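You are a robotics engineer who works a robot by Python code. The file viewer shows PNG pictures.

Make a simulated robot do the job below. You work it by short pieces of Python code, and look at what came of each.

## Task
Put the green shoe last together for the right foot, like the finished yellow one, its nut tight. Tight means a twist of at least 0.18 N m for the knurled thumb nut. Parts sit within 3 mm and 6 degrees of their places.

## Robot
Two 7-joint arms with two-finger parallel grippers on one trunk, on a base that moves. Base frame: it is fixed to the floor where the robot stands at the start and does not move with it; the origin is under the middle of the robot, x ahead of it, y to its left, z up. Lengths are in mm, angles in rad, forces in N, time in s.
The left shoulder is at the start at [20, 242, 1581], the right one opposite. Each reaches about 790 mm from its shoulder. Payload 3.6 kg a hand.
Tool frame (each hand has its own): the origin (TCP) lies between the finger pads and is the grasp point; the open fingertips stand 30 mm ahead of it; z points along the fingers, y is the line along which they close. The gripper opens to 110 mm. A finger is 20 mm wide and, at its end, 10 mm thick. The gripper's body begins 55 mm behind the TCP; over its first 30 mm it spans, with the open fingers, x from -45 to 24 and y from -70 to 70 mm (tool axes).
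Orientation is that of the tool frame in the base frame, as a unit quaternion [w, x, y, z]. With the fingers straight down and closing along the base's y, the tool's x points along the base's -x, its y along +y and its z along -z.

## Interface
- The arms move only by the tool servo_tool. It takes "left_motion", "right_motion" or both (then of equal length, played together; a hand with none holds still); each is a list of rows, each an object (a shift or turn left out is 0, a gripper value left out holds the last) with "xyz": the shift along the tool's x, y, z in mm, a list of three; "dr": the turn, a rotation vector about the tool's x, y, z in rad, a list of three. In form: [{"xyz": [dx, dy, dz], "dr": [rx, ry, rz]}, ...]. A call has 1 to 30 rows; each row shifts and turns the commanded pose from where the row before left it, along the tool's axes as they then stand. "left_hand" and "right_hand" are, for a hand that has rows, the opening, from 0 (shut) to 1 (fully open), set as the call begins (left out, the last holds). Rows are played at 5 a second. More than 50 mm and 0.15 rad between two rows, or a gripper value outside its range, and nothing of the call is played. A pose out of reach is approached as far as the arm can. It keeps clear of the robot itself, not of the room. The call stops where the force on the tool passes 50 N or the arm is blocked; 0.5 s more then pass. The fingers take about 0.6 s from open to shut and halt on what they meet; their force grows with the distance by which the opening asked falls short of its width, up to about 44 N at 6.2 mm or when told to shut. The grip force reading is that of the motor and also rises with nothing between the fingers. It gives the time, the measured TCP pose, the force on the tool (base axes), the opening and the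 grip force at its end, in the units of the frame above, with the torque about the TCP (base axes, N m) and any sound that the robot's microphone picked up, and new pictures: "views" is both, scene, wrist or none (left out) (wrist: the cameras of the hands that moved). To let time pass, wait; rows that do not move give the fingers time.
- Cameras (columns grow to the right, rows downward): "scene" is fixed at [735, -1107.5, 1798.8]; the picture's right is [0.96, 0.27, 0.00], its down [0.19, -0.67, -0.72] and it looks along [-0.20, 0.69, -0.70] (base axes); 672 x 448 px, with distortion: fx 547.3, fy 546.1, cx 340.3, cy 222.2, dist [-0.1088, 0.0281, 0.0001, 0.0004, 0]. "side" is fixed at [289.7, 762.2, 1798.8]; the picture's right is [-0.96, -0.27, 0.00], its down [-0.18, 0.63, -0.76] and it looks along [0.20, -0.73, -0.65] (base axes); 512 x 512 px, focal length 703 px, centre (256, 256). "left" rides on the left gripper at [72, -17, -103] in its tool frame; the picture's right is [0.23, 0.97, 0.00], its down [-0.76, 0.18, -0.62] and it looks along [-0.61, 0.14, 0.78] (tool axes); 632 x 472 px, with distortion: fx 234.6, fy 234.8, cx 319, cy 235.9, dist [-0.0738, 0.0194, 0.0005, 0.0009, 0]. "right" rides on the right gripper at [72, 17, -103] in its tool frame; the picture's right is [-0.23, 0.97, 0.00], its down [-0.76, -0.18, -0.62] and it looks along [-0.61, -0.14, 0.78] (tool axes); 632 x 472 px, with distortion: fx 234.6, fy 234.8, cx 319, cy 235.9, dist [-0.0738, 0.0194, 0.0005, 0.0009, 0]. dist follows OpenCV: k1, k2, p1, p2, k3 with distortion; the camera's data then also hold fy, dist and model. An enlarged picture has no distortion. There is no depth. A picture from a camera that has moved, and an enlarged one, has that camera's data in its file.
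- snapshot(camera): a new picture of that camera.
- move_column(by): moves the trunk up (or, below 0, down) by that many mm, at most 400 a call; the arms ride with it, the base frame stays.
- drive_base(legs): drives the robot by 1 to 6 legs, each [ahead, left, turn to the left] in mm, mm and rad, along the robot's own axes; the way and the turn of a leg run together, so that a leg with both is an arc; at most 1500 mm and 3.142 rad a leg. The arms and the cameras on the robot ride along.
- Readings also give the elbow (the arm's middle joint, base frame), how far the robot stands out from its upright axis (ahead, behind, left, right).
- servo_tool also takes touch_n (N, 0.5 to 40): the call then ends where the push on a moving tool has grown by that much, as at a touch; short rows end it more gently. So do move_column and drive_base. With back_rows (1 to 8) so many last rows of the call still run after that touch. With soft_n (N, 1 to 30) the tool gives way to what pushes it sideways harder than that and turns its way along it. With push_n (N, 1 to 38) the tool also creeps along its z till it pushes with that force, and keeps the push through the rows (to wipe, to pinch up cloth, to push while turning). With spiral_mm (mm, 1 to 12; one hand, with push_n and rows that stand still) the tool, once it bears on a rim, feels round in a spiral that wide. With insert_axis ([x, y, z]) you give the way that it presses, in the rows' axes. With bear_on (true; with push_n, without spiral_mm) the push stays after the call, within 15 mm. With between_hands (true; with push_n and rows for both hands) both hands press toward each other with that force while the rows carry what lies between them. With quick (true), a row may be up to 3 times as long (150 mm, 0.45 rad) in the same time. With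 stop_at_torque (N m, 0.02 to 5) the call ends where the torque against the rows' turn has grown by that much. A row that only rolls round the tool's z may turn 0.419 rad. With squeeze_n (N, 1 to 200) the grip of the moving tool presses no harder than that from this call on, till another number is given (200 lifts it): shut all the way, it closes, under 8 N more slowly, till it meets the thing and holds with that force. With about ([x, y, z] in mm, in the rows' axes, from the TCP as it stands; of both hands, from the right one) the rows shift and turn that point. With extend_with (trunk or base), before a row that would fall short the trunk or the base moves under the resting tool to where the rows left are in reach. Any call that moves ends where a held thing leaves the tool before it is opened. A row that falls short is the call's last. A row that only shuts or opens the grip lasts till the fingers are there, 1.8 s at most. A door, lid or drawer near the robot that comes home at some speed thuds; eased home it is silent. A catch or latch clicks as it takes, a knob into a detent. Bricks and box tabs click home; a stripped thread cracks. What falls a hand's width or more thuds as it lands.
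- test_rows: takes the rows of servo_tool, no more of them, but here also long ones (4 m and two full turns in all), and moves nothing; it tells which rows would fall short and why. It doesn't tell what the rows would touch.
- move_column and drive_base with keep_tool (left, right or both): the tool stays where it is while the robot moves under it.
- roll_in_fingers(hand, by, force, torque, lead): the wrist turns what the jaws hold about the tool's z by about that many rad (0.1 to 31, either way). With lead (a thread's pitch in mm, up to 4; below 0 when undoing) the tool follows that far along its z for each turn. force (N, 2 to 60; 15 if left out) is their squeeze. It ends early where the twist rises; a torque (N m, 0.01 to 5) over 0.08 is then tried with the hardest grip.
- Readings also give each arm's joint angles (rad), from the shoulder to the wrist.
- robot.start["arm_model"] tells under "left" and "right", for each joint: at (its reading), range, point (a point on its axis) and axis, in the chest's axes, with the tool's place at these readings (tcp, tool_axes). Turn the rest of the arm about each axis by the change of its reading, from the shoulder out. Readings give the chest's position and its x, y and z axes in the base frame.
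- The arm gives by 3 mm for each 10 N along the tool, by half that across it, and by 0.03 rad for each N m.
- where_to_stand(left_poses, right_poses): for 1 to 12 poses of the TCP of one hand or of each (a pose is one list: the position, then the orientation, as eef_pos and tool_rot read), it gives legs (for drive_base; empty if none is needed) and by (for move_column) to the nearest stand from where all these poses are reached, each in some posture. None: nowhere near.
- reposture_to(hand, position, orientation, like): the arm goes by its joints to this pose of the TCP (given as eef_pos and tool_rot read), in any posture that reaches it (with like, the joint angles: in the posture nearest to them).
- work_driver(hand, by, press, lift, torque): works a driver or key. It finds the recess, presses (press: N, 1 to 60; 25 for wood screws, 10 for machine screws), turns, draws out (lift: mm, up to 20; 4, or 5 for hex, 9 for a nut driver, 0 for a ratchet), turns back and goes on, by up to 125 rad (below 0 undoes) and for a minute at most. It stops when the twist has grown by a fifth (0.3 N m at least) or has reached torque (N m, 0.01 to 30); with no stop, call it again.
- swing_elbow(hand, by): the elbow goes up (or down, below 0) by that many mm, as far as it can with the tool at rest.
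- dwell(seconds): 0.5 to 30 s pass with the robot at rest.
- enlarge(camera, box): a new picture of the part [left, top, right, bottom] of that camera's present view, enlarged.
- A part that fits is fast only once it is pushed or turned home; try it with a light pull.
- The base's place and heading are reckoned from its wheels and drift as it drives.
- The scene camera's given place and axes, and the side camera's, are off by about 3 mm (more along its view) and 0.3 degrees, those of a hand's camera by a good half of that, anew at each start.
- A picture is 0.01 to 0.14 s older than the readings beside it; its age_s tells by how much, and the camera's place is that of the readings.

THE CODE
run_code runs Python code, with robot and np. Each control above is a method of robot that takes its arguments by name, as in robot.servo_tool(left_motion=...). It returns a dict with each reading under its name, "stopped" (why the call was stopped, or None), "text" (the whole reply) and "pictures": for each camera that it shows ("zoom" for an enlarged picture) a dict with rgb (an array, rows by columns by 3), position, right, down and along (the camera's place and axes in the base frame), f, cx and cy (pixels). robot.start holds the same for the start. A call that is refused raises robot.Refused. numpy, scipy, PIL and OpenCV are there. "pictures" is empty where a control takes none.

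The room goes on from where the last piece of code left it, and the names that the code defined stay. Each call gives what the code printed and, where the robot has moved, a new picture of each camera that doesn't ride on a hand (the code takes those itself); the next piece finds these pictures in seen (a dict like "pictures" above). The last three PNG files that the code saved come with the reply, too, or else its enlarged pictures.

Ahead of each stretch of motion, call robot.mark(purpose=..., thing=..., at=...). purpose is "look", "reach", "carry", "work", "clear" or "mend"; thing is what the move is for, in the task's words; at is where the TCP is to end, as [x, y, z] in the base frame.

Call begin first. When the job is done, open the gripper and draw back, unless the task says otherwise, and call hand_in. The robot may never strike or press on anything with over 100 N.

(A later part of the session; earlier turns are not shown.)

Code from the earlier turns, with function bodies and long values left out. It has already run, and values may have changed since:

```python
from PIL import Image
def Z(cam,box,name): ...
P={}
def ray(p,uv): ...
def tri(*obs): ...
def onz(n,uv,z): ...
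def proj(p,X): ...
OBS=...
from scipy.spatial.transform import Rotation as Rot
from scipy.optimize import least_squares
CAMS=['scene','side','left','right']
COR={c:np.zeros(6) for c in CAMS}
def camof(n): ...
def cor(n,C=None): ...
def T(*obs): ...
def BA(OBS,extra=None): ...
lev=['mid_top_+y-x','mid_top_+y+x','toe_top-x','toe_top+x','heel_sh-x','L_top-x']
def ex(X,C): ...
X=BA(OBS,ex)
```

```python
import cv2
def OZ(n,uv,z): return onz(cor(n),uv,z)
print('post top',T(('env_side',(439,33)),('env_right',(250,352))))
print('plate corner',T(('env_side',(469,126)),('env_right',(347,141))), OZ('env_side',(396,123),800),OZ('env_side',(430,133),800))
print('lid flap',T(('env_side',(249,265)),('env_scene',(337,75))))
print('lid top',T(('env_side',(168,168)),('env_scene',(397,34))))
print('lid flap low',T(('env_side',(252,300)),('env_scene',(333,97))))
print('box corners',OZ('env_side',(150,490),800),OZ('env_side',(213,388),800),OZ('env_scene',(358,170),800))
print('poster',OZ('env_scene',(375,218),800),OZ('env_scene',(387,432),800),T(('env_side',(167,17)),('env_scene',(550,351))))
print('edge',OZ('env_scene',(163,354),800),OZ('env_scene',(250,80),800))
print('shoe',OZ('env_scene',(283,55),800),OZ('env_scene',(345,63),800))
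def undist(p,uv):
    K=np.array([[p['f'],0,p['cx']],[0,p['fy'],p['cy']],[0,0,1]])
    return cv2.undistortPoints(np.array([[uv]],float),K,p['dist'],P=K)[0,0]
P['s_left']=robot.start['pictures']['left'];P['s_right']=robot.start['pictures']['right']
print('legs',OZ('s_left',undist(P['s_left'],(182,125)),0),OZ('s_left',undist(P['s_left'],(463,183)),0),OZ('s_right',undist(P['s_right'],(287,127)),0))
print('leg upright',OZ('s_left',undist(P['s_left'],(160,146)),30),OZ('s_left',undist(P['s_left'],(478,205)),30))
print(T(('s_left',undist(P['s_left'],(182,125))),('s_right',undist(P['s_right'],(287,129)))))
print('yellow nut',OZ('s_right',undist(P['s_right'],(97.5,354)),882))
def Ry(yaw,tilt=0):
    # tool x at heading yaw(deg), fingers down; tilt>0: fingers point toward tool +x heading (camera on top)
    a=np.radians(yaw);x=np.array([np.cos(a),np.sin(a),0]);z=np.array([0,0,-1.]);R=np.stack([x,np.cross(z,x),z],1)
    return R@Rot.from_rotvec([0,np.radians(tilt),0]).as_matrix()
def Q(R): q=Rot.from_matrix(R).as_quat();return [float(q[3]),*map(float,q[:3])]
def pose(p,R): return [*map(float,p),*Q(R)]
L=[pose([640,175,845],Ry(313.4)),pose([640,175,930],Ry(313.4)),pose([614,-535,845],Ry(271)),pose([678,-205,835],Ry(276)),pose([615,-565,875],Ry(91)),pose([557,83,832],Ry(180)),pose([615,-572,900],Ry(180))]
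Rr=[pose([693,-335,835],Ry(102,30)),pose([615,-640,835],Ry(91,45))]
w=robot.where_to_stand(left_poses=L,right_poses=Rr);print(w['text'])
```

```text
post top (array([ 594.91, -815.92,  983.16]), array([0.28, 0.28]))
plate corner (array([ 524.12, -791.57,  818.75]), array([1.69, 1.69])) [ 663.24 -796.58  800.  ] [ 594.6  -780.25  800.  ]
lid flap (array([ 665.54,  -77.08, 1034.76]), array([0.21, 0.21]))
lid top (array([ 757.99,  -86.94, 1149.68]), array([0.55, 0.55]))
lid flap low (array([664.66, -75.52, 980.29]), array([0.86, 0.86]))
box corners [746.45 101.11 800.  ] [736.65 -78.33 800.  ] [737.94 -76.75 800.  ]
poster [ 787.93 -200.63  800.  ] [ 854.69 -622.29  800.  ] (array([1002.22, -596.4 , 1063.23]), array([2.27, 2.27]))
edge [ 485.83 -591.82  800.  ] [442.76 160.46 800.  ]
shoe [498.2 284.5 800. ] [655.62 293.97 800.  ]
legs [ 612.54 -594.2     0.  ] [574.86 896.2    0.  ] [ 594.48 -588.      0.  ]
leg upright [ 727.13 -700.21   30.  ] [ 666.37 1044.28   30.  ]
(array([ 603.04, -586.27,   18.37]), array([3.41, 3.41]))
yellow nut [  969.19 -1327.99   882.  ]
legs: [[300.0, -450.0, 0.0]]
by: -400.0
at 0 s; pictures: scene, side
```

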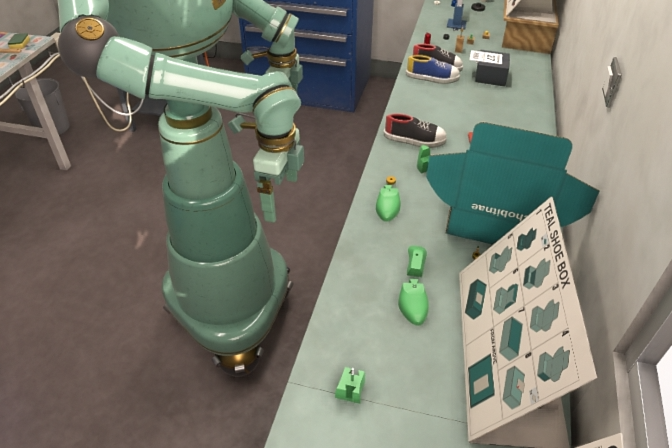

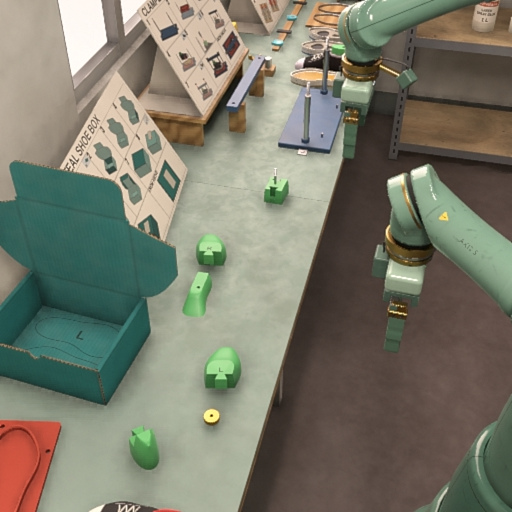

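```python
AM=robot.start['arm_model']
def fk(h,q):
    m=AM[h];R=np.eye(3);t=np.zeros(3);pts=[]
    for i in range(7):
        a=np.array(m['axis'][i]);a/=np.linalg.norm(a);p=np.array(m['point'][i])
        pts.append(R@p+t)
        Ri=Rot.from_rotvec(a*(q[i]-m['at'][i])).as_matrix()
        t=R@(p-Ri@p)+t;R=R@Ri
    return R@np.array(m['tcp'])+t,R@np.array(m['tool_axes']).T,pts
def ik(h,p,R,chest,q0=None,q2=None):
    m=AM[h];q0=np.array(m['at'] if q0 is None else q0)
    def f(q):
        a,B,pts=fk(h,q)
        r=[(a+chest-p),200*Rot.from_matrix(B@R.T).as_rotvec(),0.3*(q-q0)[:4]]
        if q2 is not None:r.append([5*(q[2]-q2)])
        return np.concatenate(r)
    s=least_squares(f,q0);return s.x,np.linalg.norm(s.fun[:6]),fk(h,s.x)[2][3]+chest
c1=np.array([200,-130,1300.]);c2=np.array([220,-520,1300.])
for nm,h,p,R,c in [('heel','left',[635,172,840],Ry(313.4),c1),('heelput','left',[614,-535,840],Ry(271),c2),('cap','left',[678,-205,835],Ry(276),c2),('capput','left',[615,-565,875],Ry(91),c2),('nut','left',[557,83,832],Ry(180),c2),('nutput','left',[615,-572,900],Ry(130),c2),('toe','right',[693,-330,835],Ry(102),c1),('toeput','right',[615,-630,835],Ry(91),c2)]:
    for q2 in(-0.5,-0.8,-1.1):
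        print(nm,q2,*ik(h,np.array(p),R,c,q2=q2))
```

```text
heel -0.5 [ 0.42  0.5  -0.5   1.39  1.23 -1.91  3.27] 0.0001790814571912721 [ 357.17  249.31 1054.5 ]
heel -0.8 [ 0.55  0.64 -0.8   1.39  1.36 -1.73  3.33] 0.00020645503084055247 [ 373.43  282.08 1086.77]
heel -1.1 [ 0.71  0.73 -1.1   1.38  1.45 -1.56  3.37] 0.0002381865534528614 [ 391.83  301.06 1119.28]
heelput -0.5 [ 0.37 -0.29 -0.5   1.2   0.62 -2.04  2.83] 0.0003957348601073734 [ 370.05 -379.22 1033.95]
heelput -0.8 [ 0.5  -0.12 -0.8   1.2   0.94 -2.    3.04] 0.0004002863923528541 [ 404.06 -335.98 1039.94]
heelput -1.1 [ 0.66 -0.   -1.1   1.2   1.17 -1.88  3.17] 0.00037145489169949106 [ 440.88 -305.23 1061.71]
cap -0.5 [ 0.49  0.47 -0.5   1.24  1.2  -1.85  2.52] 0.00026142489986480865 [ 396.48 -148.51 1061.94]
cap -0.8 [ 0.61  0.6  -0.8   1.24  1.35 -1.69  2.58] 0.0002315490316907097 [ 409.52 -118.86 1090.58]
cap -1.1 [ 0.75  0.68 -1.1   1.24  1.47 -1.53  2.61] 0.00022387458213881178 [ 425.26 -100.98 1120.4 ]
capput -0.5 [ 0.41 -0.36 -0.5   1.2   0.65 -2.15 -0.22] 0.00042555888631416673 [ 376.2  -402.37 1047.17]
capput -0.8 [ 0.54 -0.19 -0.8   1.2   0.99 -2.12 -0.  ] 0.00044136208216541065 [ 412.82 -358.23 1051.81]
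capput -1.1 [ 0.71 -0.07 -1.1   1.2   1.24 -1.98  0.13] 0.00041247982182889735 [ 451.45 -326.31 1074.55]
nut -0.5 [ 0.29  1.03 -0.5   0.99  1.59 -1.39  0.11] 0.00029615370823970235 [ 313.82  -17.48 1142.78]
nut -0.8 [ 0.42  1.11 -0.8   0.99  1.72 -1.26  0.1 ] 0.0002750863646533928 [ 321.91   -7.91 1164.42]
nut -1.1 [ 0.57  1.16 -1.1   0.99  1.83 -1.16  0.07] 0.00026743460796643326 [ 331.51   -2.78 1182.04]
nutput -0.5 [ 0.42 -0.39 -0.5   1.25  0.71 -2.27  0.54] 0.0003862959476392112 [ 378.43 -409.45 1052.02]
nutput -0.8 [ 0.57 -0.21 -0.8   1.25  1.07 -2.23  0.77] 0.0004071042739272611 [ 418.   -362.39 1056.91]
nutput -1.1 [ 0.74 -0.08 -1.1   1.25  1.32 -2.07  0.89] 0.0003811993506837911 [ 458.66 -328.41 1082.02]
toe -0.5 [ 0.61  0.17 -0.5   1.04  1.01 -1.87  2.28] 0.0005150327678351784 [ 417.65 -411.93 1060.9 ]
toe -0.8 [ 0.7   0.29 -0.8   1.04  1.21 -1.75  2.37] 0.000575779110950863 [ 431.96 -442.   1081.  ]
toe -1.1 [ 0.82  0.38 -1.1   1.04  1.39 -1.61  2.42] 0.0006016283749759428 [ 448.53 -461.97 1106.49]
toeput -0.5 [ 0.31  0.05 -0.5   1.47  0.93 -2.13  2.79] 0.0003123171308612411 [ 358.86 -764.18 1010.54]
toeput -0.8 [ 0.45  0.24 -0.8   1.47  1.15 -2.    2.96] 0.00022550270032643637 [ 392.41 -815.01 1032.04]
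toeput -1.1 [ 0.63  0.36 -1.1   1.47  1.29 -1.83  3.05] 0.00018530808873647324 [ 427.39 -846.95 1064.52]
at 0 s; pictures: none, as the robot has not moved
```

```python
def frame(o,yaw):
    return np.array(o,float),Rot.from_euler('z',yaw,degrees=True).as_matrix()
def loc(F,p): return (np.asarray(p)-F[0])@F[1]
def wor(F,p): return F[0]+np.asarray(p,float)@F[1].T
Fh=frame([649.3,164.2,800],43.4)
for k in X:
    if k.startswith('heel'):print(k,loc(Fh,X[k]))
print('apex',loc(Fh,OZ('heel_side',(295,250),867)),'back bottom',loc(Fh,OZ('heel_side',(335,465),808)))
Ft=frame([687.6,-296.65,800],12.0)
for k in X:
    if k.startswith('toe'):print(k,loc(Ft,X[k]))
for uv in [(236,130),(223,180),(215,240),(225,280),(260,330),(320,392),(365,412),(410,385),(438,320),(447,260),(438,200),(420,140)]:
    print(uv,loc(Ft,OZ('toe_scene',uv,810)))
Fc=frame([677.45,-197.15,800],6.0)
for k in X:
    if k.startswith('cap'):print(k,loc(Fc,X[k]))
for uv in [(232,356),(386,376),(253,210),(243,100),(275,58),(350,63),(400,73),(433,120),(415,230)]: print(uv,loc(Fc,OZ('cap_scene',uv,800.5)))
th=-20;Rb=frame([0,0,0],th)[1];c=np.array([210,-450,1250.])
for nm,h,p,R in [('heel',"left",[628,187,875],Ry(223.4)),('heelup',"left",[610,170,980],Ry(223.4)),('pass',"left",[540,-80,960],Ry(200)),('pass2',"left",[560,-250,960],Ry(190)),('heelput','left',[614,-515,875],Ry(181)),('toe','left',[693,-330,835],Ry(102)),('toeput','left',[615,-630,835],Ry(91)),('cap','left',[678,-205,835],Ry(276)),('capput','left',[615,-565,930],Ry(91)),('nut','left',[557,83,832],Ry(180)),('nutput','left',[615,-572,920],Ry(130)),('wait','right',[470,-740,990],Ry(210,-45)),('hold','right',[597,-655,856],Ry(210,-45))]:
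    for q2 in(-0.6,-1.1):
        q,e,el=ik(h,Rb.T@(np.array(p)-c),Rb.T@R,np.zeros(3),q2=q2);print(nm,q,round(e,1),Rb@el+c)
```

```text
heel_top-x [-9.86 19.93 67.87]
heel_top+x [11.07 19.98 68.04]
heel_sh-x [-19.76   0.    39.48]
heel_sh+x [19.76 -0.06 39.41]
heel_bot-x [-22.24  -0.3    0.02]
heel_in-x [-17.3   19.77  40.05]
heel_dt-x [ -9.45 -12.12  39.27]
heel_dt+x [ 11.47 -12.29  39.  ]
apex [ 1.47 48.31 67.  ] back bottom [ 1.45 50.84  8.  ]
toe_top-x [-25.1    0.    39.61]
toe_top+x [19.73 -0.02 39.43]
toe_bot-x [-28.78   0.31   0.24]
toe_dt-x [-10.33  12.26  39.24]
toe_dt+x [10.39 12.24 39.07]
toe_dtb-x [-10.4   12.52  13.52]
(236, 130) [-27.09   5.16  10.  ]
(223, 180) [-31.31 -14.31  10.  ]
(215, 240) [-34.01 -36.97  10.  ]
(225, 280) [-31.27 -51.45  10.  ]
(260, 330) [-21.38 -68.78  10.  ]
(320, 392) [ -4.65 -89.44  10.  ]
(365, 412) [  7.97 -95.51  10.  ]
(410, 385) [ 21.25 -85.28  10.  ]
(438, 320) [ 30.47 -61.75  10.  ]
(447, 260) [ 34.24 -39.76  10.  ]
(438, 200) [ 32.74 -17.57  10.  ]
(420, 140) [28.48  5.02 10.  ]
cap_hole [-0.   -0.   27.65]
cap_top-x [-10.34 -44.78  27.81]
cap_top+x [ 10.7  -44.78  27.7 ]
(232, 356) [-18.08 -45.07   0.5 ]
(386, 376) [ 18.15 -45.01   0.5 ]
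(253, 210) [-16.8    2.03   0.5 ]
(243, 100) [-22.07  38.03   0.5 ]
(275, 58) [-15.35  53.67   0.5 ]
(350, 63) [ 3.15 55.16  0.5 ]
(400, 73) [15.6  53.87  0.5 ]
(433, 120) [24.55 39.32  0.5 ]
(415, 230) [22.25  2.26  0.5 ]
heel [-0.87  1.42  0.3   0.99  2.16 -1.23  0.71] 0.8 [ 406.03   65.71 1203.77]
heel [-0.87  1.43  0.28  0.98  2.18 -1.22  0.7 ] 1.3 [ 408.26   65.25 1205.47]
heelup [-0.5   1.01  1.    1.35  1.82 -2.3   1.25] 0.2 [ 352.64   50.05 1114.42]
heelup [-0.5   1.01  1.    1.35  1.82 -2.3   1.25] 0.3 [ 352.65   50.13 1114.59]
pass [-0.55  0.66  0.73  2.33  2.14 -2.74  1.93] 0.2 [ 285.27    0.38 1038.6 ]
pass [-0.55  0.66  0.73  2.33  2.14 -2.74  1.93] 0.3 [ 285.31    0.62 1038.85]
pass2 [ 0.3   1.24 -0.6   2.41  1.81 -1.99  2.16] 0.0 [ 464.33   23.24 1145.62]
pass2 [ 0.74  1.35 -1.1   2.41  1.75 -1.77  2.12] 0.0 [ 482.13   26.09 1189.25]
heelput [ 0.45  0.04 -0.6   1.62  1.36 -2.58  2.07] 0.0 [ 458.94 -285.77  979.79]
heelput [ 0.77  0.32 -1.1   1.62  1.56 -2.14  2.16] 0.0 [ 544.53 -234.92 1041.28]
toe [ 0.43  0.6  -0.6   1.63  1.42 -2.05  0.2 ] 0.0 [ 492.21 -121.54 1018.32]
toe [ 0.72  0.8  -1.1   1.63  1.53 -1.71  0.24] 0.0 [ 537.68  -92.52 1082.47]
toeput [ 0.61 -0.27 -0.6   1.03  0.85 -2.07  0.15] 0.0 [ 455.88 -388.15 1022.24]
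toeput [ 0.83 -0.08 -1.1   1.03  1.29 -1.89  0.34] 0.0 [ 515.7  -359.35 1051.75]
cap [ 0.27  1.   -0.6   1.74  1.51 -1.72  3.02] 0.0 [ 466.19  -15.88 1081.11]
cap [ 0.61  1.14 -1.1   1.74  1.55 -1.46  3.03] 0.0 [ 497.48   -6.27 1133.12]
capput [ 0.59 -0.1  -0.6   1.54  1.63 -2.91  0.84] 0.0 [ 474.93 -338.48 1006.47]
capput [ 0.91  0.19 -1.1   1.54  1.72 -2.28  0.73] 0.0 [ 560.23 -285.36 1068.67]
nut [-1.07  1.06  0.61  1.61  1.64 -1.28  0.42] 0.2 [ 304.55   71.59 1162.88]
nut [-1.07  1.06  0.61  1.61  1.64 -1.28  0.42] 0.3 [ 304.79   71.67 1163.15]
nutput [ 0.58 -0.12 -0.6   1.5   1.47 -2.77  1.38] 0.0 [ 471.04 -343.26 1006.08]
nutput [ 0.89  0.16 -1.1   1.5   1.67 -2.25  1.38] 0.0 [ 555.64 -292.22 1064.71]
wait [ 0.23  1.11 -0.6   2.4   1.2  -1.06  0.43] 0.0 [ 108.12 -959.45 1106.57]
wait [ 0.66  1.25 -1.1   2.4   1.07 -0.85  0.57] 0.0 [ 127.19 -983.56 1161.74]
hold [ 0.23  0.33 -0.6   1.77  0.92 -1.17  0.05] 0.0 [ 201.93 -795.3   962.96]
hold [ 0.55  0.59 -1.1   1.77  0.85 -0.88  0.41] 0.0 [ 239.33 -878.56 1023.55]
at 0 s; pictures: none, as the robot has not moved
```

```python
t=-0.353;V=np.array([[np.sin(t)/t,-(1-np.cos(t))/t],[(1-np.cos(t))/t,np.sin(t)/t]])
d=np.array([196,-472.]);d=np.array([[1,.004],[-.004,1]])@d
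leg=np.linalg.solve(V,d);print(leg)
robot.mark(purpose='reach',thing='green shoe last parts',at=[464,-566,1073])
S=robot.drive_base(legs=[[float(leg[0]),float(leg[1]),t]]);print(S['text'])
def snap(cam,name,png=None):
    r=robot.snapshot(camera=cam);p=r['pictures'][cam];P[name+'_'+cam]=p
    if png: Image.fromarray(p['rgb']).save(png+'.png')
    return p
snap('left','d','a');
```

```text
[ 275.54 -433.6 ]
time_s: 4.6
left_eef_pos: [463.8, -554.8, 1073.2]
left_tool_rot: [-0.001, 0.175, 0.985, 0.0]
left_wrist_force: [0.1, -0.4, -0.6]
left_ft_torque: [0.02, -0.02, 0.05]
left_opening: 110.0
left_grip_force: 0.0
left_joint angles: [0.159, -0.017, -0.836, 1.506, 0.763, -1.991, 1.494]
left_elbow: [353.5, -289.1, 1276.8]
right_eef_pos: [456.9, -963.9, 1132.0]
right_tool_rot: [0.0, 0.175, 0.985, 0.0]
right_wrist_force: [-0.3, -0.7, 1.1]
right_ft_torque: [0.0, 0.02, -0.05]
right_opening: 109.8
right_grip_force: 0.1
right_joint angles: [0.702, 0.918, -1.1, 1.401, 1.539, -1.473, 0.862]
right_elbow: [184.0, -958.4, 1430.2]
trunk travel left (down, up): [-694.0, 69.0]
robot x, y, heading: [199.8, -459.8, -0.349]
stands out: [480.0, 303.0, 306.0, 546.0]
chest position: [196.3, -459.3, 1581.0]
chest axes: [[0.9387, -0.3447, -0.0021], [0.3447, 0.9387, 0.0006], [0.0017, -0.0013, 1.0]]
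at 5 s; pictures: scene, side, a.png
```

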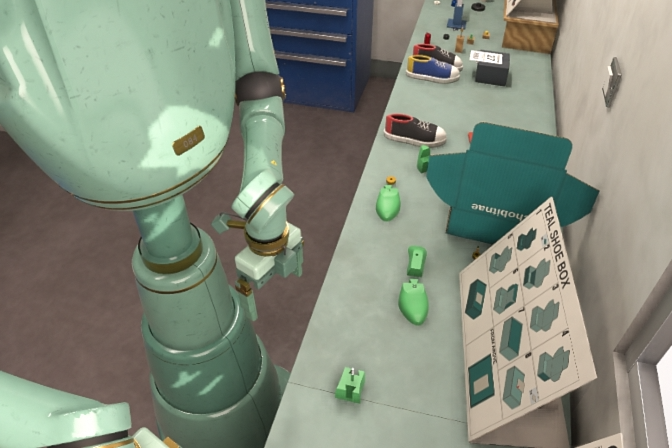

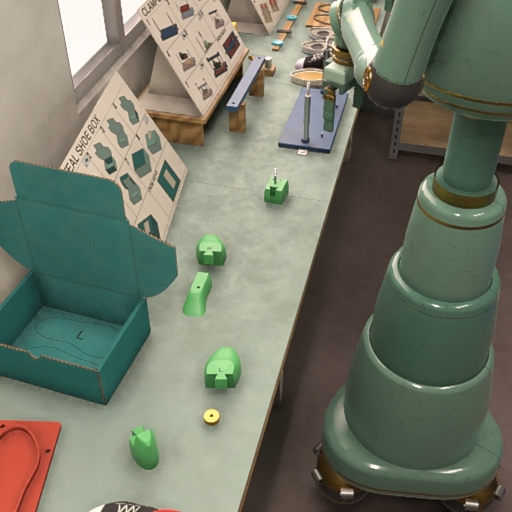

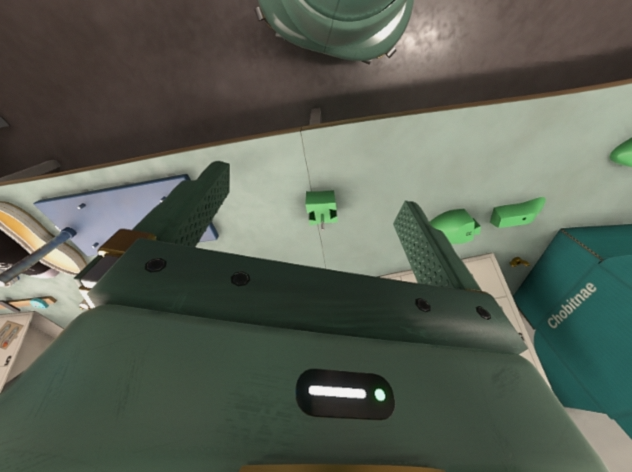

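```python
P['d1_left']=Z('left',[294,186,350,232],'a')
P['d2_left']=Z('left',[455,185,550,250],'b')
p=snap('right','d');print(proj(p,[950,-1300,850]))
Image.fromarray(p['rgb']).resize((1264,944),Image.LANCZOS).save('c.png')
```

```text
[315.14 328.75]
at 5 s; pictures: a.png, b.png, c.png
```

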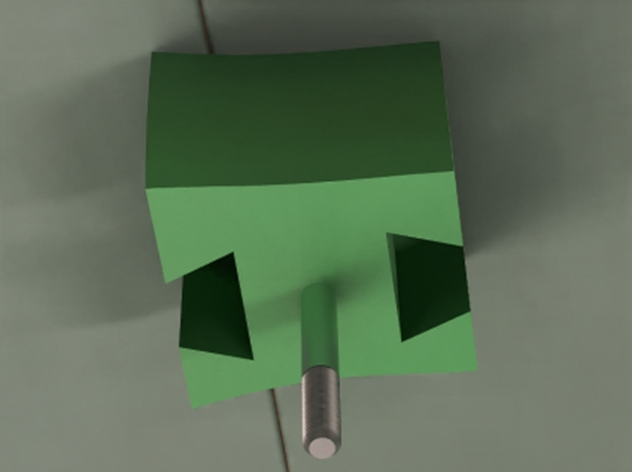

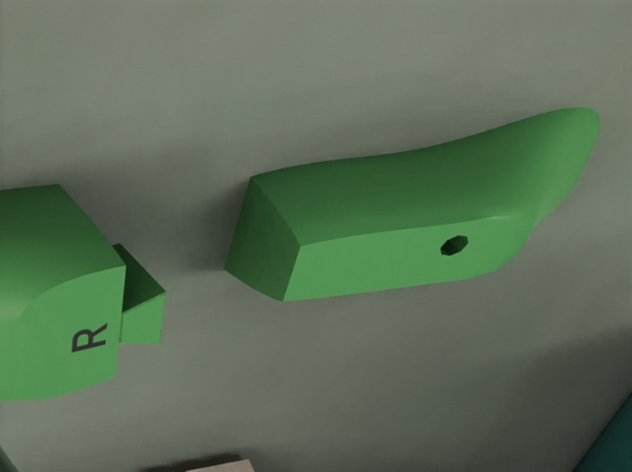

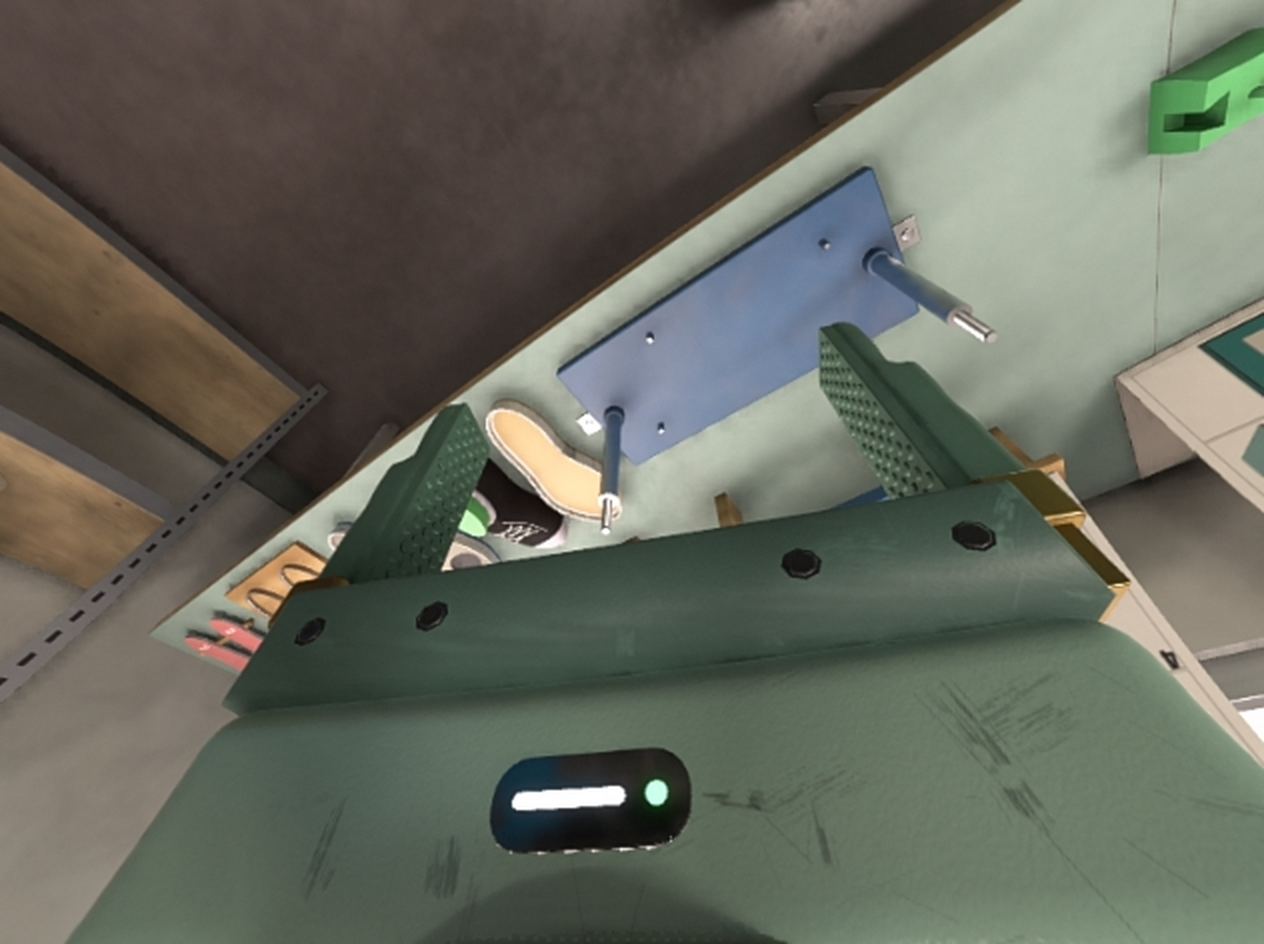

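```python
new={'stud_top':('d1_left',(322,447.5)),'mid_top_+y-x':('d1_left',(453,171)),'mid_top_+y+x':('d1_left',(477,370)),'mid_top_-y-x':('d1_left',(146,188)),'mid_top_-y+x':('d1_left',(192,407)),'mid_bot_+y-x':('d1_left',(439,41)),'mid_bot_-y-x':('d1_left',(152,52)),'slot+_in-x':('d1_left',(386,232)),'slot+_in+x':('d1_left',(401,342)),'slot+_out-x':('d1_left',(462,247)),'slot+_out+x':('d1_left',(470,312)),'slot-_in-x':('d1_left',(233,251)),'slot-_in+x':('d1_left',(253,360)),'slot-_out-x':('d1_left',(165,283)),'slot-_out+x':('d1_left',(179,347)),
'toe_top-x':('d2_left',(126,265)),'toe_top+x':('d2_left',(117,377)),'toe_bot-x':('d2_left',(59,184)),'toe_dt-x':('d2_left',(165,292)),'toe_dt+x':('d2_left',(161,344)),'cap_hole':('d2_left',(454,245)),'cap_top-x':('d2_left',(301,245)),'cap_top+x':('d2_left',(283,301))}
for k,(n,uv) in new.items(): print(k,OZ(n,uv,X[k][2])-X[k])
from scipy.spatial.transform import Slerp
def cur(h,S_=None):
    s=S_ or S;q=s[h+'_tool_rot'];return np.array(s[h+'_eef_pos'],float),Rot.from_quat([*q[1:],q[0]]).as_matrix()
def ypr(R): return np.array([np.degrees(np.arctan2(R[1,0],R[0,0])),np.degrees(R[0,2]),np.degrees(R[1,2])])
def path(start,wps,n=None,step=45,rot=0.14,smooth=2):
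    ps=[np.array(start[0],float)]+[np.array(w[0],float) for w in wps];Rs=Rot.from_matrix([start[1]]+[w[1] for w in wps])
    c=[0]
    for i in range(len(wps)): c.append(c[-1]+max(np.linalg.norm(ps[i+1]-ps[i])/step,(Rs[i].inv()*Rs[i+1]).magnitude()/rot,1e-3))
    n=n or int(np.ceil(c[-1]));u=np.linspace(0,c[-1],n+1);u[-1]=c[-1]
    pp=np.stack([np.interp(u,c,[p[j] for p in ps]) for j in range(3)],1);RR=Slerp(c,Rs)(u).as_matrix()
    for _ in range(smooth): pp[1:-1]=.25*pp[:-2]+.5*pp[1:-1]+.25*pp[2:]
    return [{'xyz':(RR[i].T@(pp[i+1]-pp[i])).tolist(),'dr':Rot.from_matrix(RR[i].T@RR[i+1]).as_rotvec().tolist()} for i in range(n)]
up=np.array([0,0,330.])
hg=wor(Fh,[1,34,0]);print(hg)
Lw=[([585,-300,1240],Ry(185)),([580,-50,1285],Ry(205)),([hg[0],hg[1],950+330],Ry(223.4))]
Rw=[(np.array([465,-735,985])+up,Ry(210,-45))]
lr=path(cur('left'),Lw);rr=path(cur('right'),Rw,n=len(lr));print(len(lr))
print(robot.test_rows(left_motion=lr,right_motion=rr)['text'])
```

```text
stud_top [-6.13  5.14  0.  ]
mid_top_+y-x [-5.81  4.85  0.  ]
mid_top_+y+x [-5.84  5.1   0.  ]
mid_top_-y-x [-5.59  5.27  0.  ]
mid_top_-y+x [-6.09  5.15  0.  ]
mid_bot_+y-x [-5.66  4.81  0.  ]
mid_bot_-y-x [-5.42  5.08  0.  ]
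slot+_in-x [-5.95  5.    0.  ]
slot+_in+x [-5.78  5.05  0.  ]
slot+_out-x [-5.67  4.87  0.  ]
slot+_out+x [-5.85  4.89  0.  ]
slot-_in-x [-5.83  5.06  0.  ]
slot-_in+x [-5.65  5.2   0.  ]
slot-_out-x [-5.43  4.9   0.  ]
slot-_out+x [-5.83  5.28  0.  ]
toe_top-x [-7.44  3.68  0.  ]
toe_top+x [-7.39  4.37  0.  ]
toe_bot-x [-7.15  3.35  0.  ]
toe_dt-x [-7.48  3.24  0.  ]
toe_dt+x [-7.3   4.06  0.  ]
cap_hole [-7.87  2.72  0.  ]
cap_top-x [-8.01  2.91  0.  ]
cap_top+x [-7.7  3.1  0. ]
[626.67 189.59 800.  ]
19
every row is in reach
at 5 s; pictures: scene, side
```

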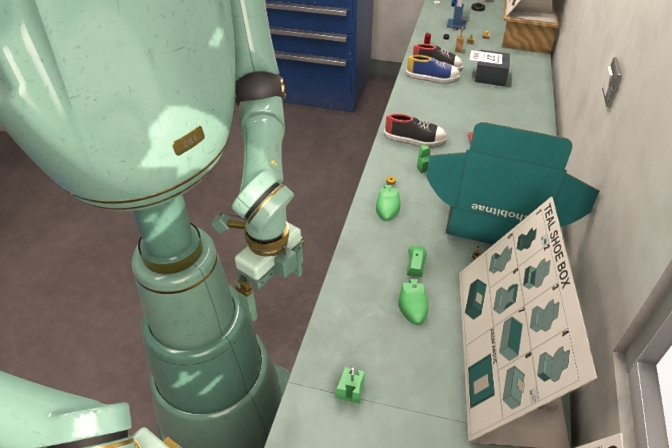

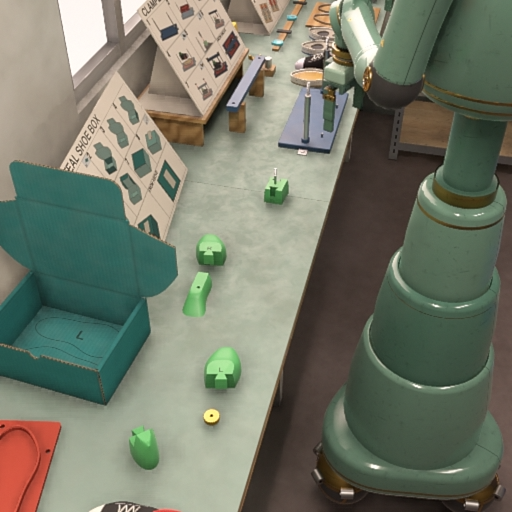

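```python
Lw[-1]=([617,193,1280],Ry(223.6))
lr=path(cur('left'),Lw);rr=path(cur('right'),Rw,n=len(lr))
robot.mark(purpose='reach',thing='heel of the green shoe last',at=[617,193,950])
S=robot.servo_tool(left_motion=lr,right_motion=rr,left_hand=0.55);print(S['stopped'],S['left_eef_pos'],S['right_eef_pos'],S['left_elbow'],S['right_elbow'],S['chest position'])
if not S['stopped']:
    S=robot.move_column(by=-330);print(S['text'])
snap('left','h','a');snap('right','h','b');
```

```text
None [618.7, 193.6, 1278.3] [465.3, -734.6, 1316.7] [389.0, 22.2, 1433.8] [118.7, -979.3, 1463.3] [195.2, -458.1, 1582.0]
time_s: 14.1
left_eef_pos: [616.1, 194.2, 951.3]
left_tool_rot: [0.001, -0.37, 0.929, 0.001]
left_wrist_force: [0.1, 0.4, -0.1]
left_ft_torque: [0.0, 0.03, -0.02]
left_opening: 60.6
left_grip_force: 0.0
left_joint angles: [-0.412, 1.037, 0.977, 1.126, 1.693, -2.093, 0.963]
left_elbow: [377.3, 33.6, 1120.6]
right_eef_pos: [465.5, -734.5, 987.9]
right_tool_rot: [0.369, -0.239, 0.893, 0.1]
right_wrist_force: [-0.1, 0.5, 0.6]
right_ft_torque: [-0.02, 0.0, -0.01]
right_opening: 109.8
right_grip_force: 0.0
right_joint angles: [0.49, 1.192, -0.88, 2.496, 1.007, -0.983, 0.634]
right_elbow: [129.6, -992.9, 1129.2]
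trunk travel left (down, up): [-364.0, 399.0]
robot x, y, heading: [199.8, -459.7, -0.349]
stands out: [417.0, 303.0, 807.0, 592.0]
chest position: [227.2, -469.0, 1250.8]
chest axes: [[0.9344, -0.3431, -0.0958], [0.3447, 0.9387, -0.0001], [0.09, -0.0329, 0.9954]]
at 14 s; pictures: scene, side, a.png, b.png
```

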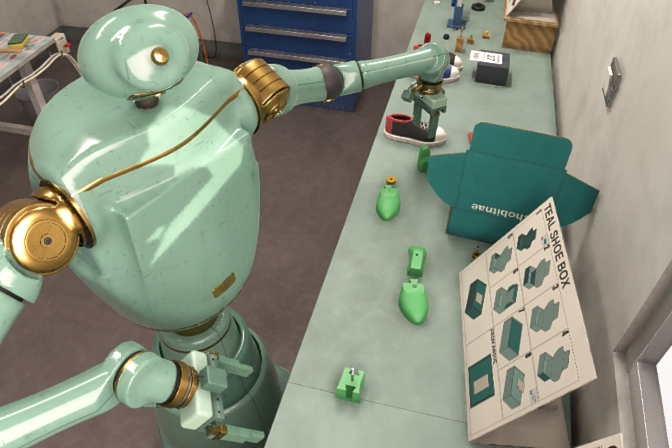

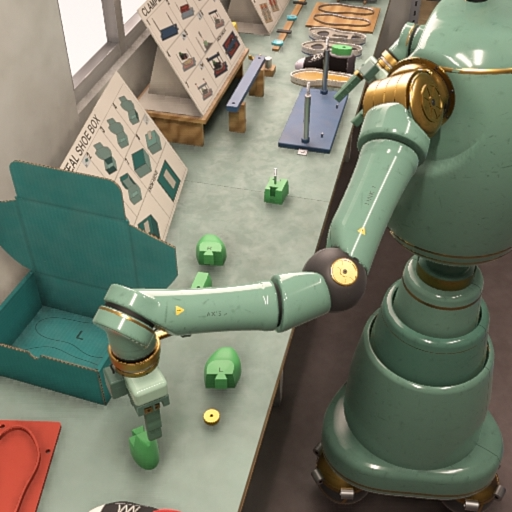

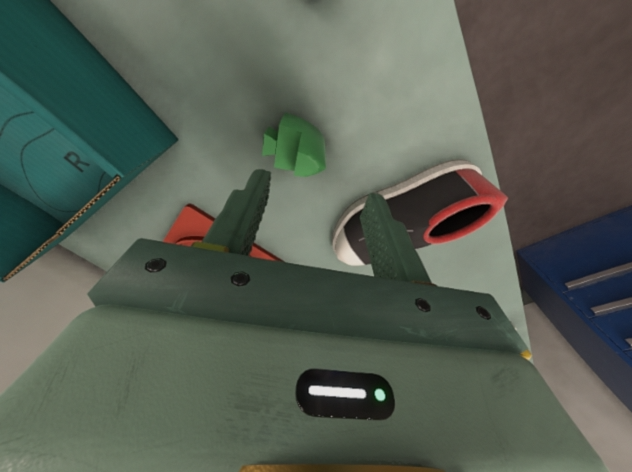

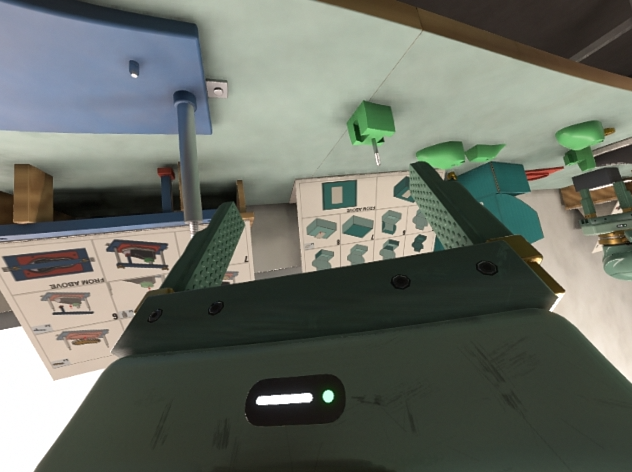

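```python
P['h1_left']=Z('left',[245,105,345,185],'a')
P['h1_right']=Z('right',[325,95,420,170],'b')
print(proj(P['h_left'],[548,86,814]))
P['h2_left']=Z('left',[215,150,415,260],'c')
Sh=S
```

```text
[317.17 -53.83]
at 14 s; pictures: a.png, b.png, c.png
```

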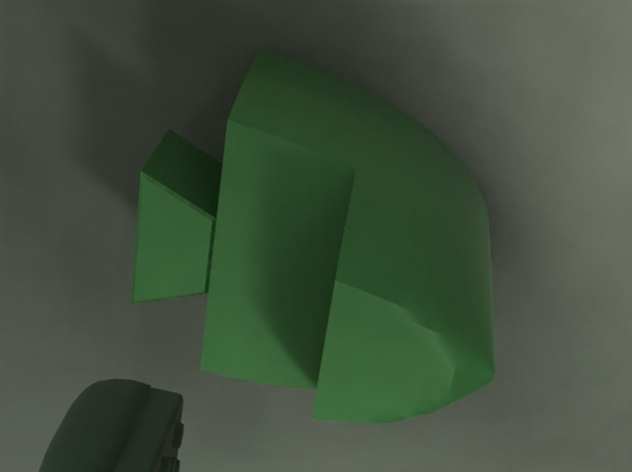

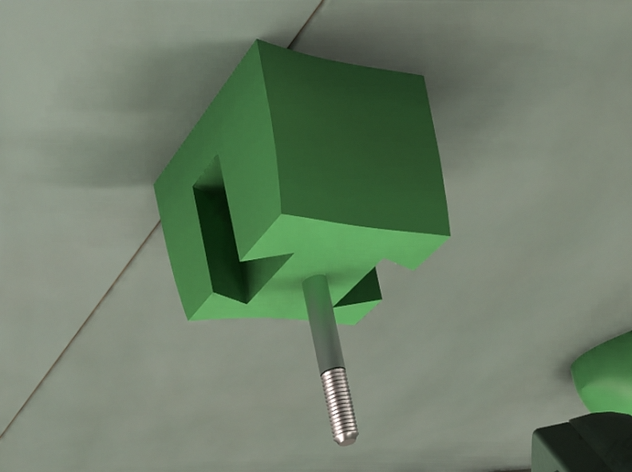

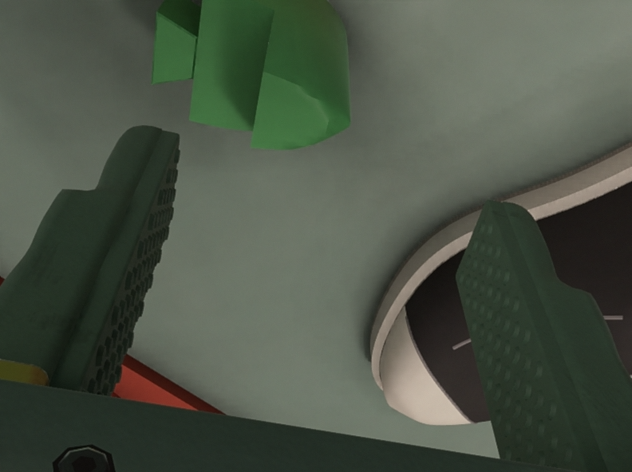

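```python
HM={'t-':[-9.86,19.95,68],'t+':[11.07,19.95,68],'s-':[-19.76,0,39.7],'s+':[19.76,0,39.7],'b-':[-22.24,0,0],'i-':[-17.3,19.95,39.7],'d-':[-9.45,-12.2,39.2],'d+':[11.47,-12.2,39.2]}
def fit(M,obs,F0,dof=3,pr=True):
    # obs: list of (picture,{key:uv}); dof 3: x,y,yaw ; 4: +z ; 6: all
    cc=[cor(n) for n,_ in obs]
    def mk(x):
        v=np.zeros(6);v[[0,1,5,2,3,4][:dof]]=x
        return F0[0]+v[:3],Rot.from_rotvec(v[3:]/50).as_matrix()@F0[1]
    def f(x):
        F=mk(x);r=[]
        for c,(n,o) in zip(cc,obs):
            for k,uv in o.items():
                W=wor(F,M[k]);r.append((proj(c,W)-uv)/c['f']*((W-c['position'])@c['along']))
        return np.concatenate(r)
    s=least_squares(f,np.zeros(dof));F=mk(s.x)
    if pr:print('pos',F[0],'yaw,leanx,leany',ypr(F[1]),'rms',np.sqrt(np.mean(s.fun**2)).round(2),'max',abs(s.fun).max().round(2))
    return F
o=[('h1_left',{'t-':(336,280),'t+':(313,419),'s-':(228,120),'s+':(201,370),'b-':(259,49),'i-':(356,168),'d-':(141,171),'d+':(132,303)})]
for d in (6,4,3):Fh2=fit(HM,o,Fh,d)
o1,d1=ray(cor('h1_left'),(494,376));o2,d2=ray(cor('heel_side'),(295,250))
def mid2(a,b,c,d):
    t=np.linalg.lstsq(np.stack([b,-d],1),c-a,rcond=None)[0];return a+t[0]*b,c+t[1]*d
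print(mid2(loc(Fh2,o1),d1@Fh2[1],loc(Fh,o2),d2@Fh[1]))
for uv in[(493,330),(491,270),(488,215)]:
    o1,d1=ray(cor('h1_left'),uv);a=loc(Fh2,o1);b=d1@Fh2[1];print(a+b*(-2-a[0])/b[0])
Fm0=frame([615.0,-572.45,800],1.25)
MM={k:loc(Fm0,X[k]) for k in X if k.startswith(('mid','slot','stud'))}
for k in MM:print(k,MM[k])
oR=[('h1_right',{'mid_bot_-y-x':(257,39),'mid_bot_+y-x':(424,75),'mid_top_-y-x':(281,214),'mid_top_+y-x':(451,235),'mid_top_-y+x':(188,320),'slot-_out-x':(240,262),'slot-_out+x':(213,292),'slot-_in-x':(294,253),'slot-_in+x':(247,304),'slot+_out-x':(414,269),'slot+_out+x':(382,299),'mid_top_+y+x':(355,325)})]
for d in (6,4,3):FmR=fit(MM,oR,Fm0,d)
oL=[('d1_left',{k:uv for k,(n,uv) in new.items() if n=='d1_left'})]
for d in (6,4,3):FmL=fit(MM,oL,Fm0,d)
```

```text
pos [645.27 165.4  800.48] yaw,leanx,leany [43.8  -0.31  0.13] rms 0.11 max 0.23
pos [644.99 165.48 800.66] yaw,leanx,leany [43.97  0.    0.  ] rms 0.13 max 0.29
pos [645.18 165.59 800.  ] yaw,leanx,leany [43.95  0.    0.  ] rms 0.14 max 0.29
(array([ 0.87, 45.56, 63.01]), array([ 0.83, 45.58, 63.  ]))
[-2.   44.94 52.16]
[-2.   45.18 24.3 ]
[-2.   45.22 -6.82]
stud_top [-0.03  0.   81.69]
mid_top_+y-x [-20.73  24.79  39.56]
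mid_top_+y+x [18.55 24.64 39.67]
mid_top_-y-x [-24.74 -24.92  39.13]
mid_top_-y+x [ 19.56 -24.75  39.5 ]
mid_bot_+y-x [-23.43  24.86   0.03]
mid_bot_+y+x [21.07 24.84 -0.35]
mid_bot_-y-x [-28.66 -24.78  -0.21]
slot+_in-x [-10.88  12.67  39.69]
slot+_in+x [10.97 12.54 39.54]
slot+_out-x [-6.49 24.79 39.67]
slot+_out+x [ 6.54 24.82 39.76]
slot-_out-x [ -6.61 -24.69  39.25]
slot-_in+x [ 10.86 -12.89  39.56]
slot-_in-x [-10.88 -12.68  39.48]
slot-_out+x [  6.67 -24.95  39.42]
pos [ 609.68 -568.26  801.35] yaw,leanx,leany [0.97 0.27 0.51] rms 0.15 max 0.38
pos [ 610.37 -567.5   801.01] yaw,leanx,leany [1.24 0.   0.  ] rms 0.2 max 0.47
pos [ 611.79 -566.31  800.  ] yaw,leanx,leany [1.34 0.   0.  ] rms 0.23 max 0.5
pos [ 610.37 -567.54  798.35] yaw,leanx,leany [ 1.37 -0.12  0.05] rms 0.11 max 0.26
pos [ 610.36 -567.51  798.25] yaw,leanx,leany [1.4 0.  0. ] rms 0.11 max 0.25
pos [ 609.24 -567.4   800.  ] yaw,leanx,leany [1.41 0.   0.  ] rms 0.15 max 0.33
at 14 s; pictures: none, as the robot has not moved
```

```python
Tl=cur('left')
for uv in[(179,134),(483,207),(456,277)]:
    o1,d1=ray(cor('h2_left'),uv);a=loc(Tl,o1);b=d1@Tl[1];print(a,a+b*(30-a[2])/b[2])
print(wor(Fh2,[0.8,32.8,75]))
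P['h3_left']=Z('left',[240,162,290,202],'a')
P['h4_left']=Z('left',[350,186,400,226],'b')
P['h_side']=Z('side',[105,385,195,475],'c')
```

```text
[  73.79  -18.48 -103.08] [ 11.83 -33.95  30.  ]
[  73.79  -18.48 -103.08] [10.32 28.67 30.  ]
[  73.79  -18.48 -103.08] [-7.42 29.04 30.  ]
[622.99 189.76 875.  ]
at 14 s; pictures: a.png, b.png, c.png
```

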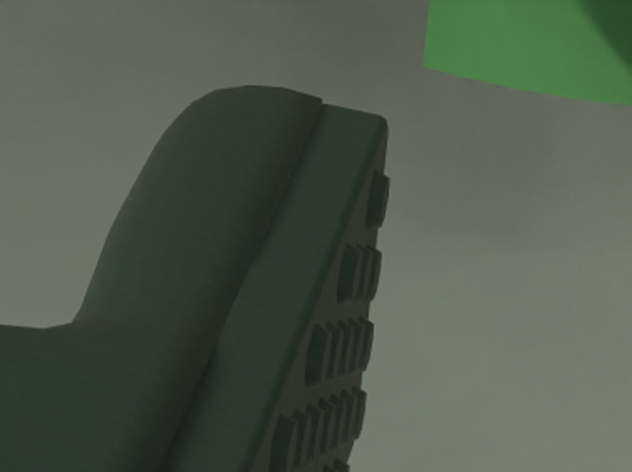

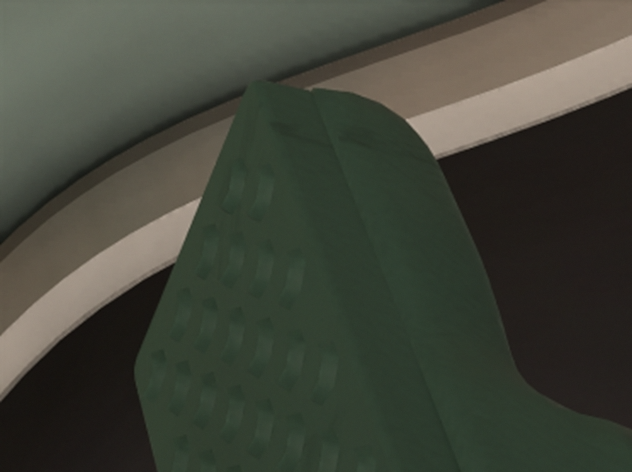

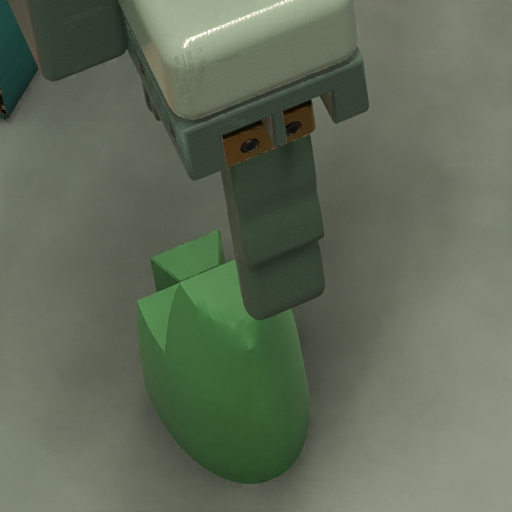

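```python
r=robot.snapshot(camera='left');print(r['text']);print(P['h_left']['position'],P['h2_left']['position'],r['pictures']['left']['position'])
for nm,s,p in[('start',robot.start,robot.start['pictures']['left']),('now',S,r['pictures']['left'])]:
    Tl=cur('left',s);print(loc(Tl,p['position']),(Tl[1].T@np.stack([p['right'],p['down'],p['along']],1)*100).T.ravel())
for nm,s,p in[('start',robot.start,robot.start['pictures']['right']),('now',S,P['h_right'])]:
    Tl=cur('right',s);print(loc(Tl,p['position']),(Tl[1].T@np.stack([p['right'],p['down'],p['along']],1)*100).T.ravel())
```

```text
taken
[ 575.4  130.3 1053.7] [ 575.4  130.3 1053.7] [ 575.4  130.3 1053.7]
[  71.49  -15.39 -103.17] [ 22.85  97.35   0.09 -76.29  17.96 -62.1  -60.47  14.11  78.38]
[  73.22  -18.31 -102.61] [ 22.78  97.38   0.18 -76.11  17.92 -62.34 -60.73  14.07  78.19]
[  71.91   18.3  -102.86] [-22.61  97.41   0.02 -76.17 -17.67 -62.34 -60.73 -14.12  78.19]
[  73.07   16.92 -102.8 ] [-22.68  97.39  -0.05 -76.04 -17.74 -62.48 -60.86 -14.14  78.09]
at 14 s; pictures: none, as the robot has not moved
```

```python
def mount(h):
    s=1 if h=='left' else -1
    R=np.array([[0.2275*s,0.9738,0],[-0.7615,0.178*s,-0.6232],[-0.607,0.1418*s,0.782]]).T
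    u,_,vt=np.linalg.svd(R);return np.array([72,-16.85*s,-103.]),u@vt
def toolof(n):
    p=P[n];t,Rm=mount(camof(n));R=np.stack([p['right'],p['down'],p['along']],1);u,_,vt=np.linalg.svd(R);R=u@vt@Rm.T
    return p['position']-R@t,R
def intool(n,uv,z):
    Tl=toolof(n);o1,d1=ray(cor(n),uv);a=loc(Tl,o1);b=d1@Tl[1];return a+b*(z-a[2])/b[2]
fp=[('h3_left',(322,98)),('h4_left',(313,88)),('h3_left',(387,118)),('h4_left',(248,81)),('h4_left',(133,372))]
for n,uv in fp:print(intool(n,uv,30))
dy=np.mean([intool(n,uv,30)[1] for n,uv in fp[:4]]);print(dy)
COR['left'][:3]+=mount('left')[1].T@np.array([-0.5,-dy,0])
for n,uv in fp:print(intool(n,uv,30))
Fh2=fit(HM,o,Fh,4)
CMD={'left':toolof('h_left'),'right':toolof('h_right')};print(CMD['left'][0],ypr(CMD['left'][1]))
def show(h='left'):
    print('t',S['time_s'],'stop',S['stopped'],'|',S[h+'_eef_pos'],ypr(cur(h)[1]),'F',S[h+'_wrist_force'],'T',S[h+'_ft_torque'],'open',S[h+'_opening'],S[h+'_grip_force'],'q',S[h+'_joint angles'],'el',S[h+'_elbow'])
def go(h,wps,n=None,step=45,rot=0.14,smooth=2,still=0,hand=None,**kw):
    global S
    rows=path(CMD[h],wps,n,step,rot,smooth)+[{'xyz':[0,0,0]}]*still
    assert len(rows)<=30,len(rows)
    a={h+'_motion':rows}
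    if hand is not None:a[h+'_hand']=hand
    S=robot.servo_tool(**a,**kw)
    CMD[h]=(np.array(wps[-1][0],float),wps[-1][1]) if not S['stopped'] else cur(h)
    show(h);extra()
def extra():
    for l in S['text'].split('\n'):
        if not l.startswith(('time_s','left_','right_','trunk','robot x','stands','chest')):print('  >',l)
def grip(h,v,n=1,**kw):
    global S
    S=robot.servo_tool(**{h+'_motion':[{'xyz':[0,0,0]}]*n,h+'_hand':v},**kw);show(h);extra()
g=wor(Fh2,[0.8,32.8,74.5]);print(g)
robot.mark(purpose='reach',thing='heel of the green shoe last',at=g.tolist())
go('left',[(g+[0,0,35],Ry(223.9)),(g,Ry(223.9))],step=22,smooth=0)
P['h5_left']=Z('left',[190,160,410,300],'a')
```

```text
[ 10.87 -35.59  30.  ]
[11.01 34.06 30.  ]
[ 10.54 -32.21  30.  ]
[10.61 30.45 30.  ]
[-8.9 30.7 30. ]
-0.8232241802730984
[ 10.37 -34.76  30.  ]
[10.51 34.88 30.  ]
[ 10.04 -31.39  30.  ]
[10.11 31.27 30.  ]
[-9.4  31.52 30.  ]
pos [644.78 166.42 800.66] yaw,leanx,leany [43.97  0.    0.  ] rms 0.13 max 0.29
[616.36 192.23 950.92] [-136.55    0.15    0.1 ]
[622.58 190.58 875.16]
t 15.9 stop None | [621.7, 192.3, 873.8] [-136.21    0.06    0.15] F [0.9, 0.0, -0.1] T [-0.01, 0.03, 0.02] open 60.6 0.2 q [-0.251, 0.998, 0.761, 0.942, 1.517, -1.827, 0.77] el [392.3, 17.4, 1097.7]
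  > left joints allow a turn about the tool's z of: [3.665, -2.269]
at 16 s; pictures: scene, side, a.png
```

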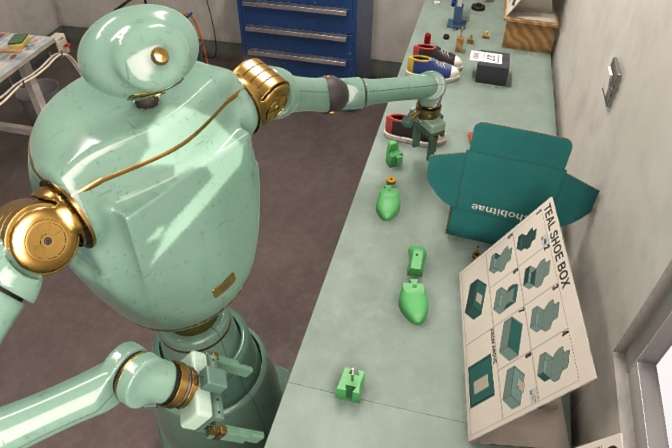

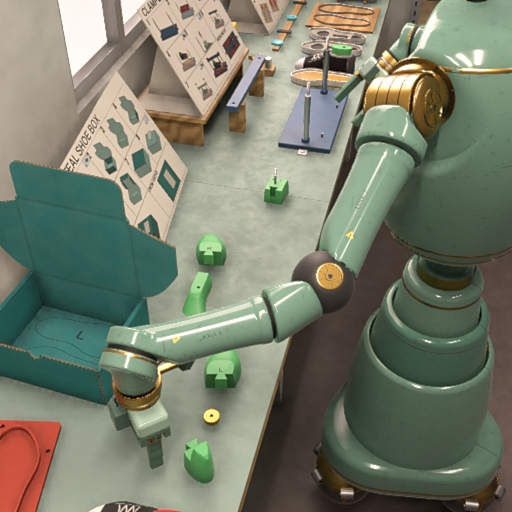

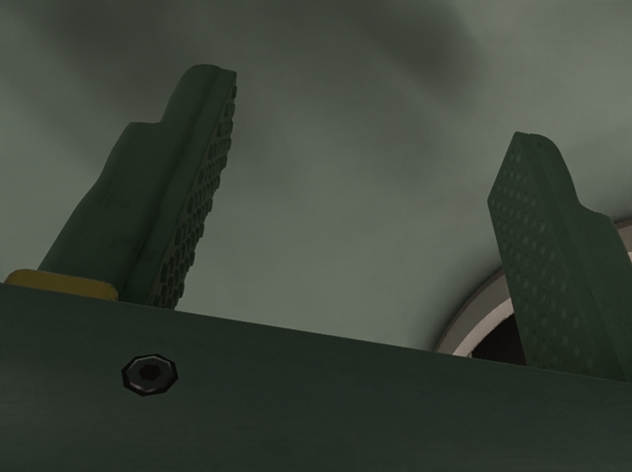

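```python
print(S['text'])
p=snap('left','i');Image.fromarray(p['rgb']).resize((948,708),Image.LANCZOS).save('a.png')
P['i_side']=Z('side',[172,433,226,487],'b')
P['i_scene']=Z('scene',[366,134,422,192],'c')
```

```text
time_s: 15.9
left_eef_pos: [621.7, 192.3, 873.8]
left_tool_rot: [0.001, -0.373, 0.928, 0.001]
left_wrist_force: [0.9, 0.0, -0.1]
left_ft_torque: [-0.01, 0.03, 0.02]
left_opening: 60.6
left_grip_force: 0.2
left_joint angles: [-0.251, 0.998, 0.761, 0.942, 1.517, -1.827, 0.77]
left_elbow: [392.3, 17.4, 1097.7]
right_eef_pos: [464.8, -733.7, 986.1]
right_tool_rot: [0.37, -0.239, 0.892, 0.101]
right_wrist_force: [0.2, -0.3, 0.3]
right_ft_torque: [0.0, 0.0, -0.02]
right_opening: 109.8
right_grip_force: 0.1
right_joint angles: [0.489, 1.194, -0.881, 2.496, 1.004, -0.979, 0.632]
right_elbow: [131.9, -993.6, 1128.6]
left joints allow a turn about the tool's z of: [3.665, -2.269]
trunk travel left (down, up): [-364.0, 399.0]
robot x, y, heading: [199.8, -459.7, -0.349]
stands out: [417.0, 303.0, 813.0, 592.0]
chest position: [227.5, -469.1, 1250.8]
chest axes: [[0.9344, -0.3431, -0.096], [0.3447, 0.9387, -0.0001], [0.0902, -0.033, 0.9954]]
at 16 s; pictures: a.png, b.png, c.png
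```

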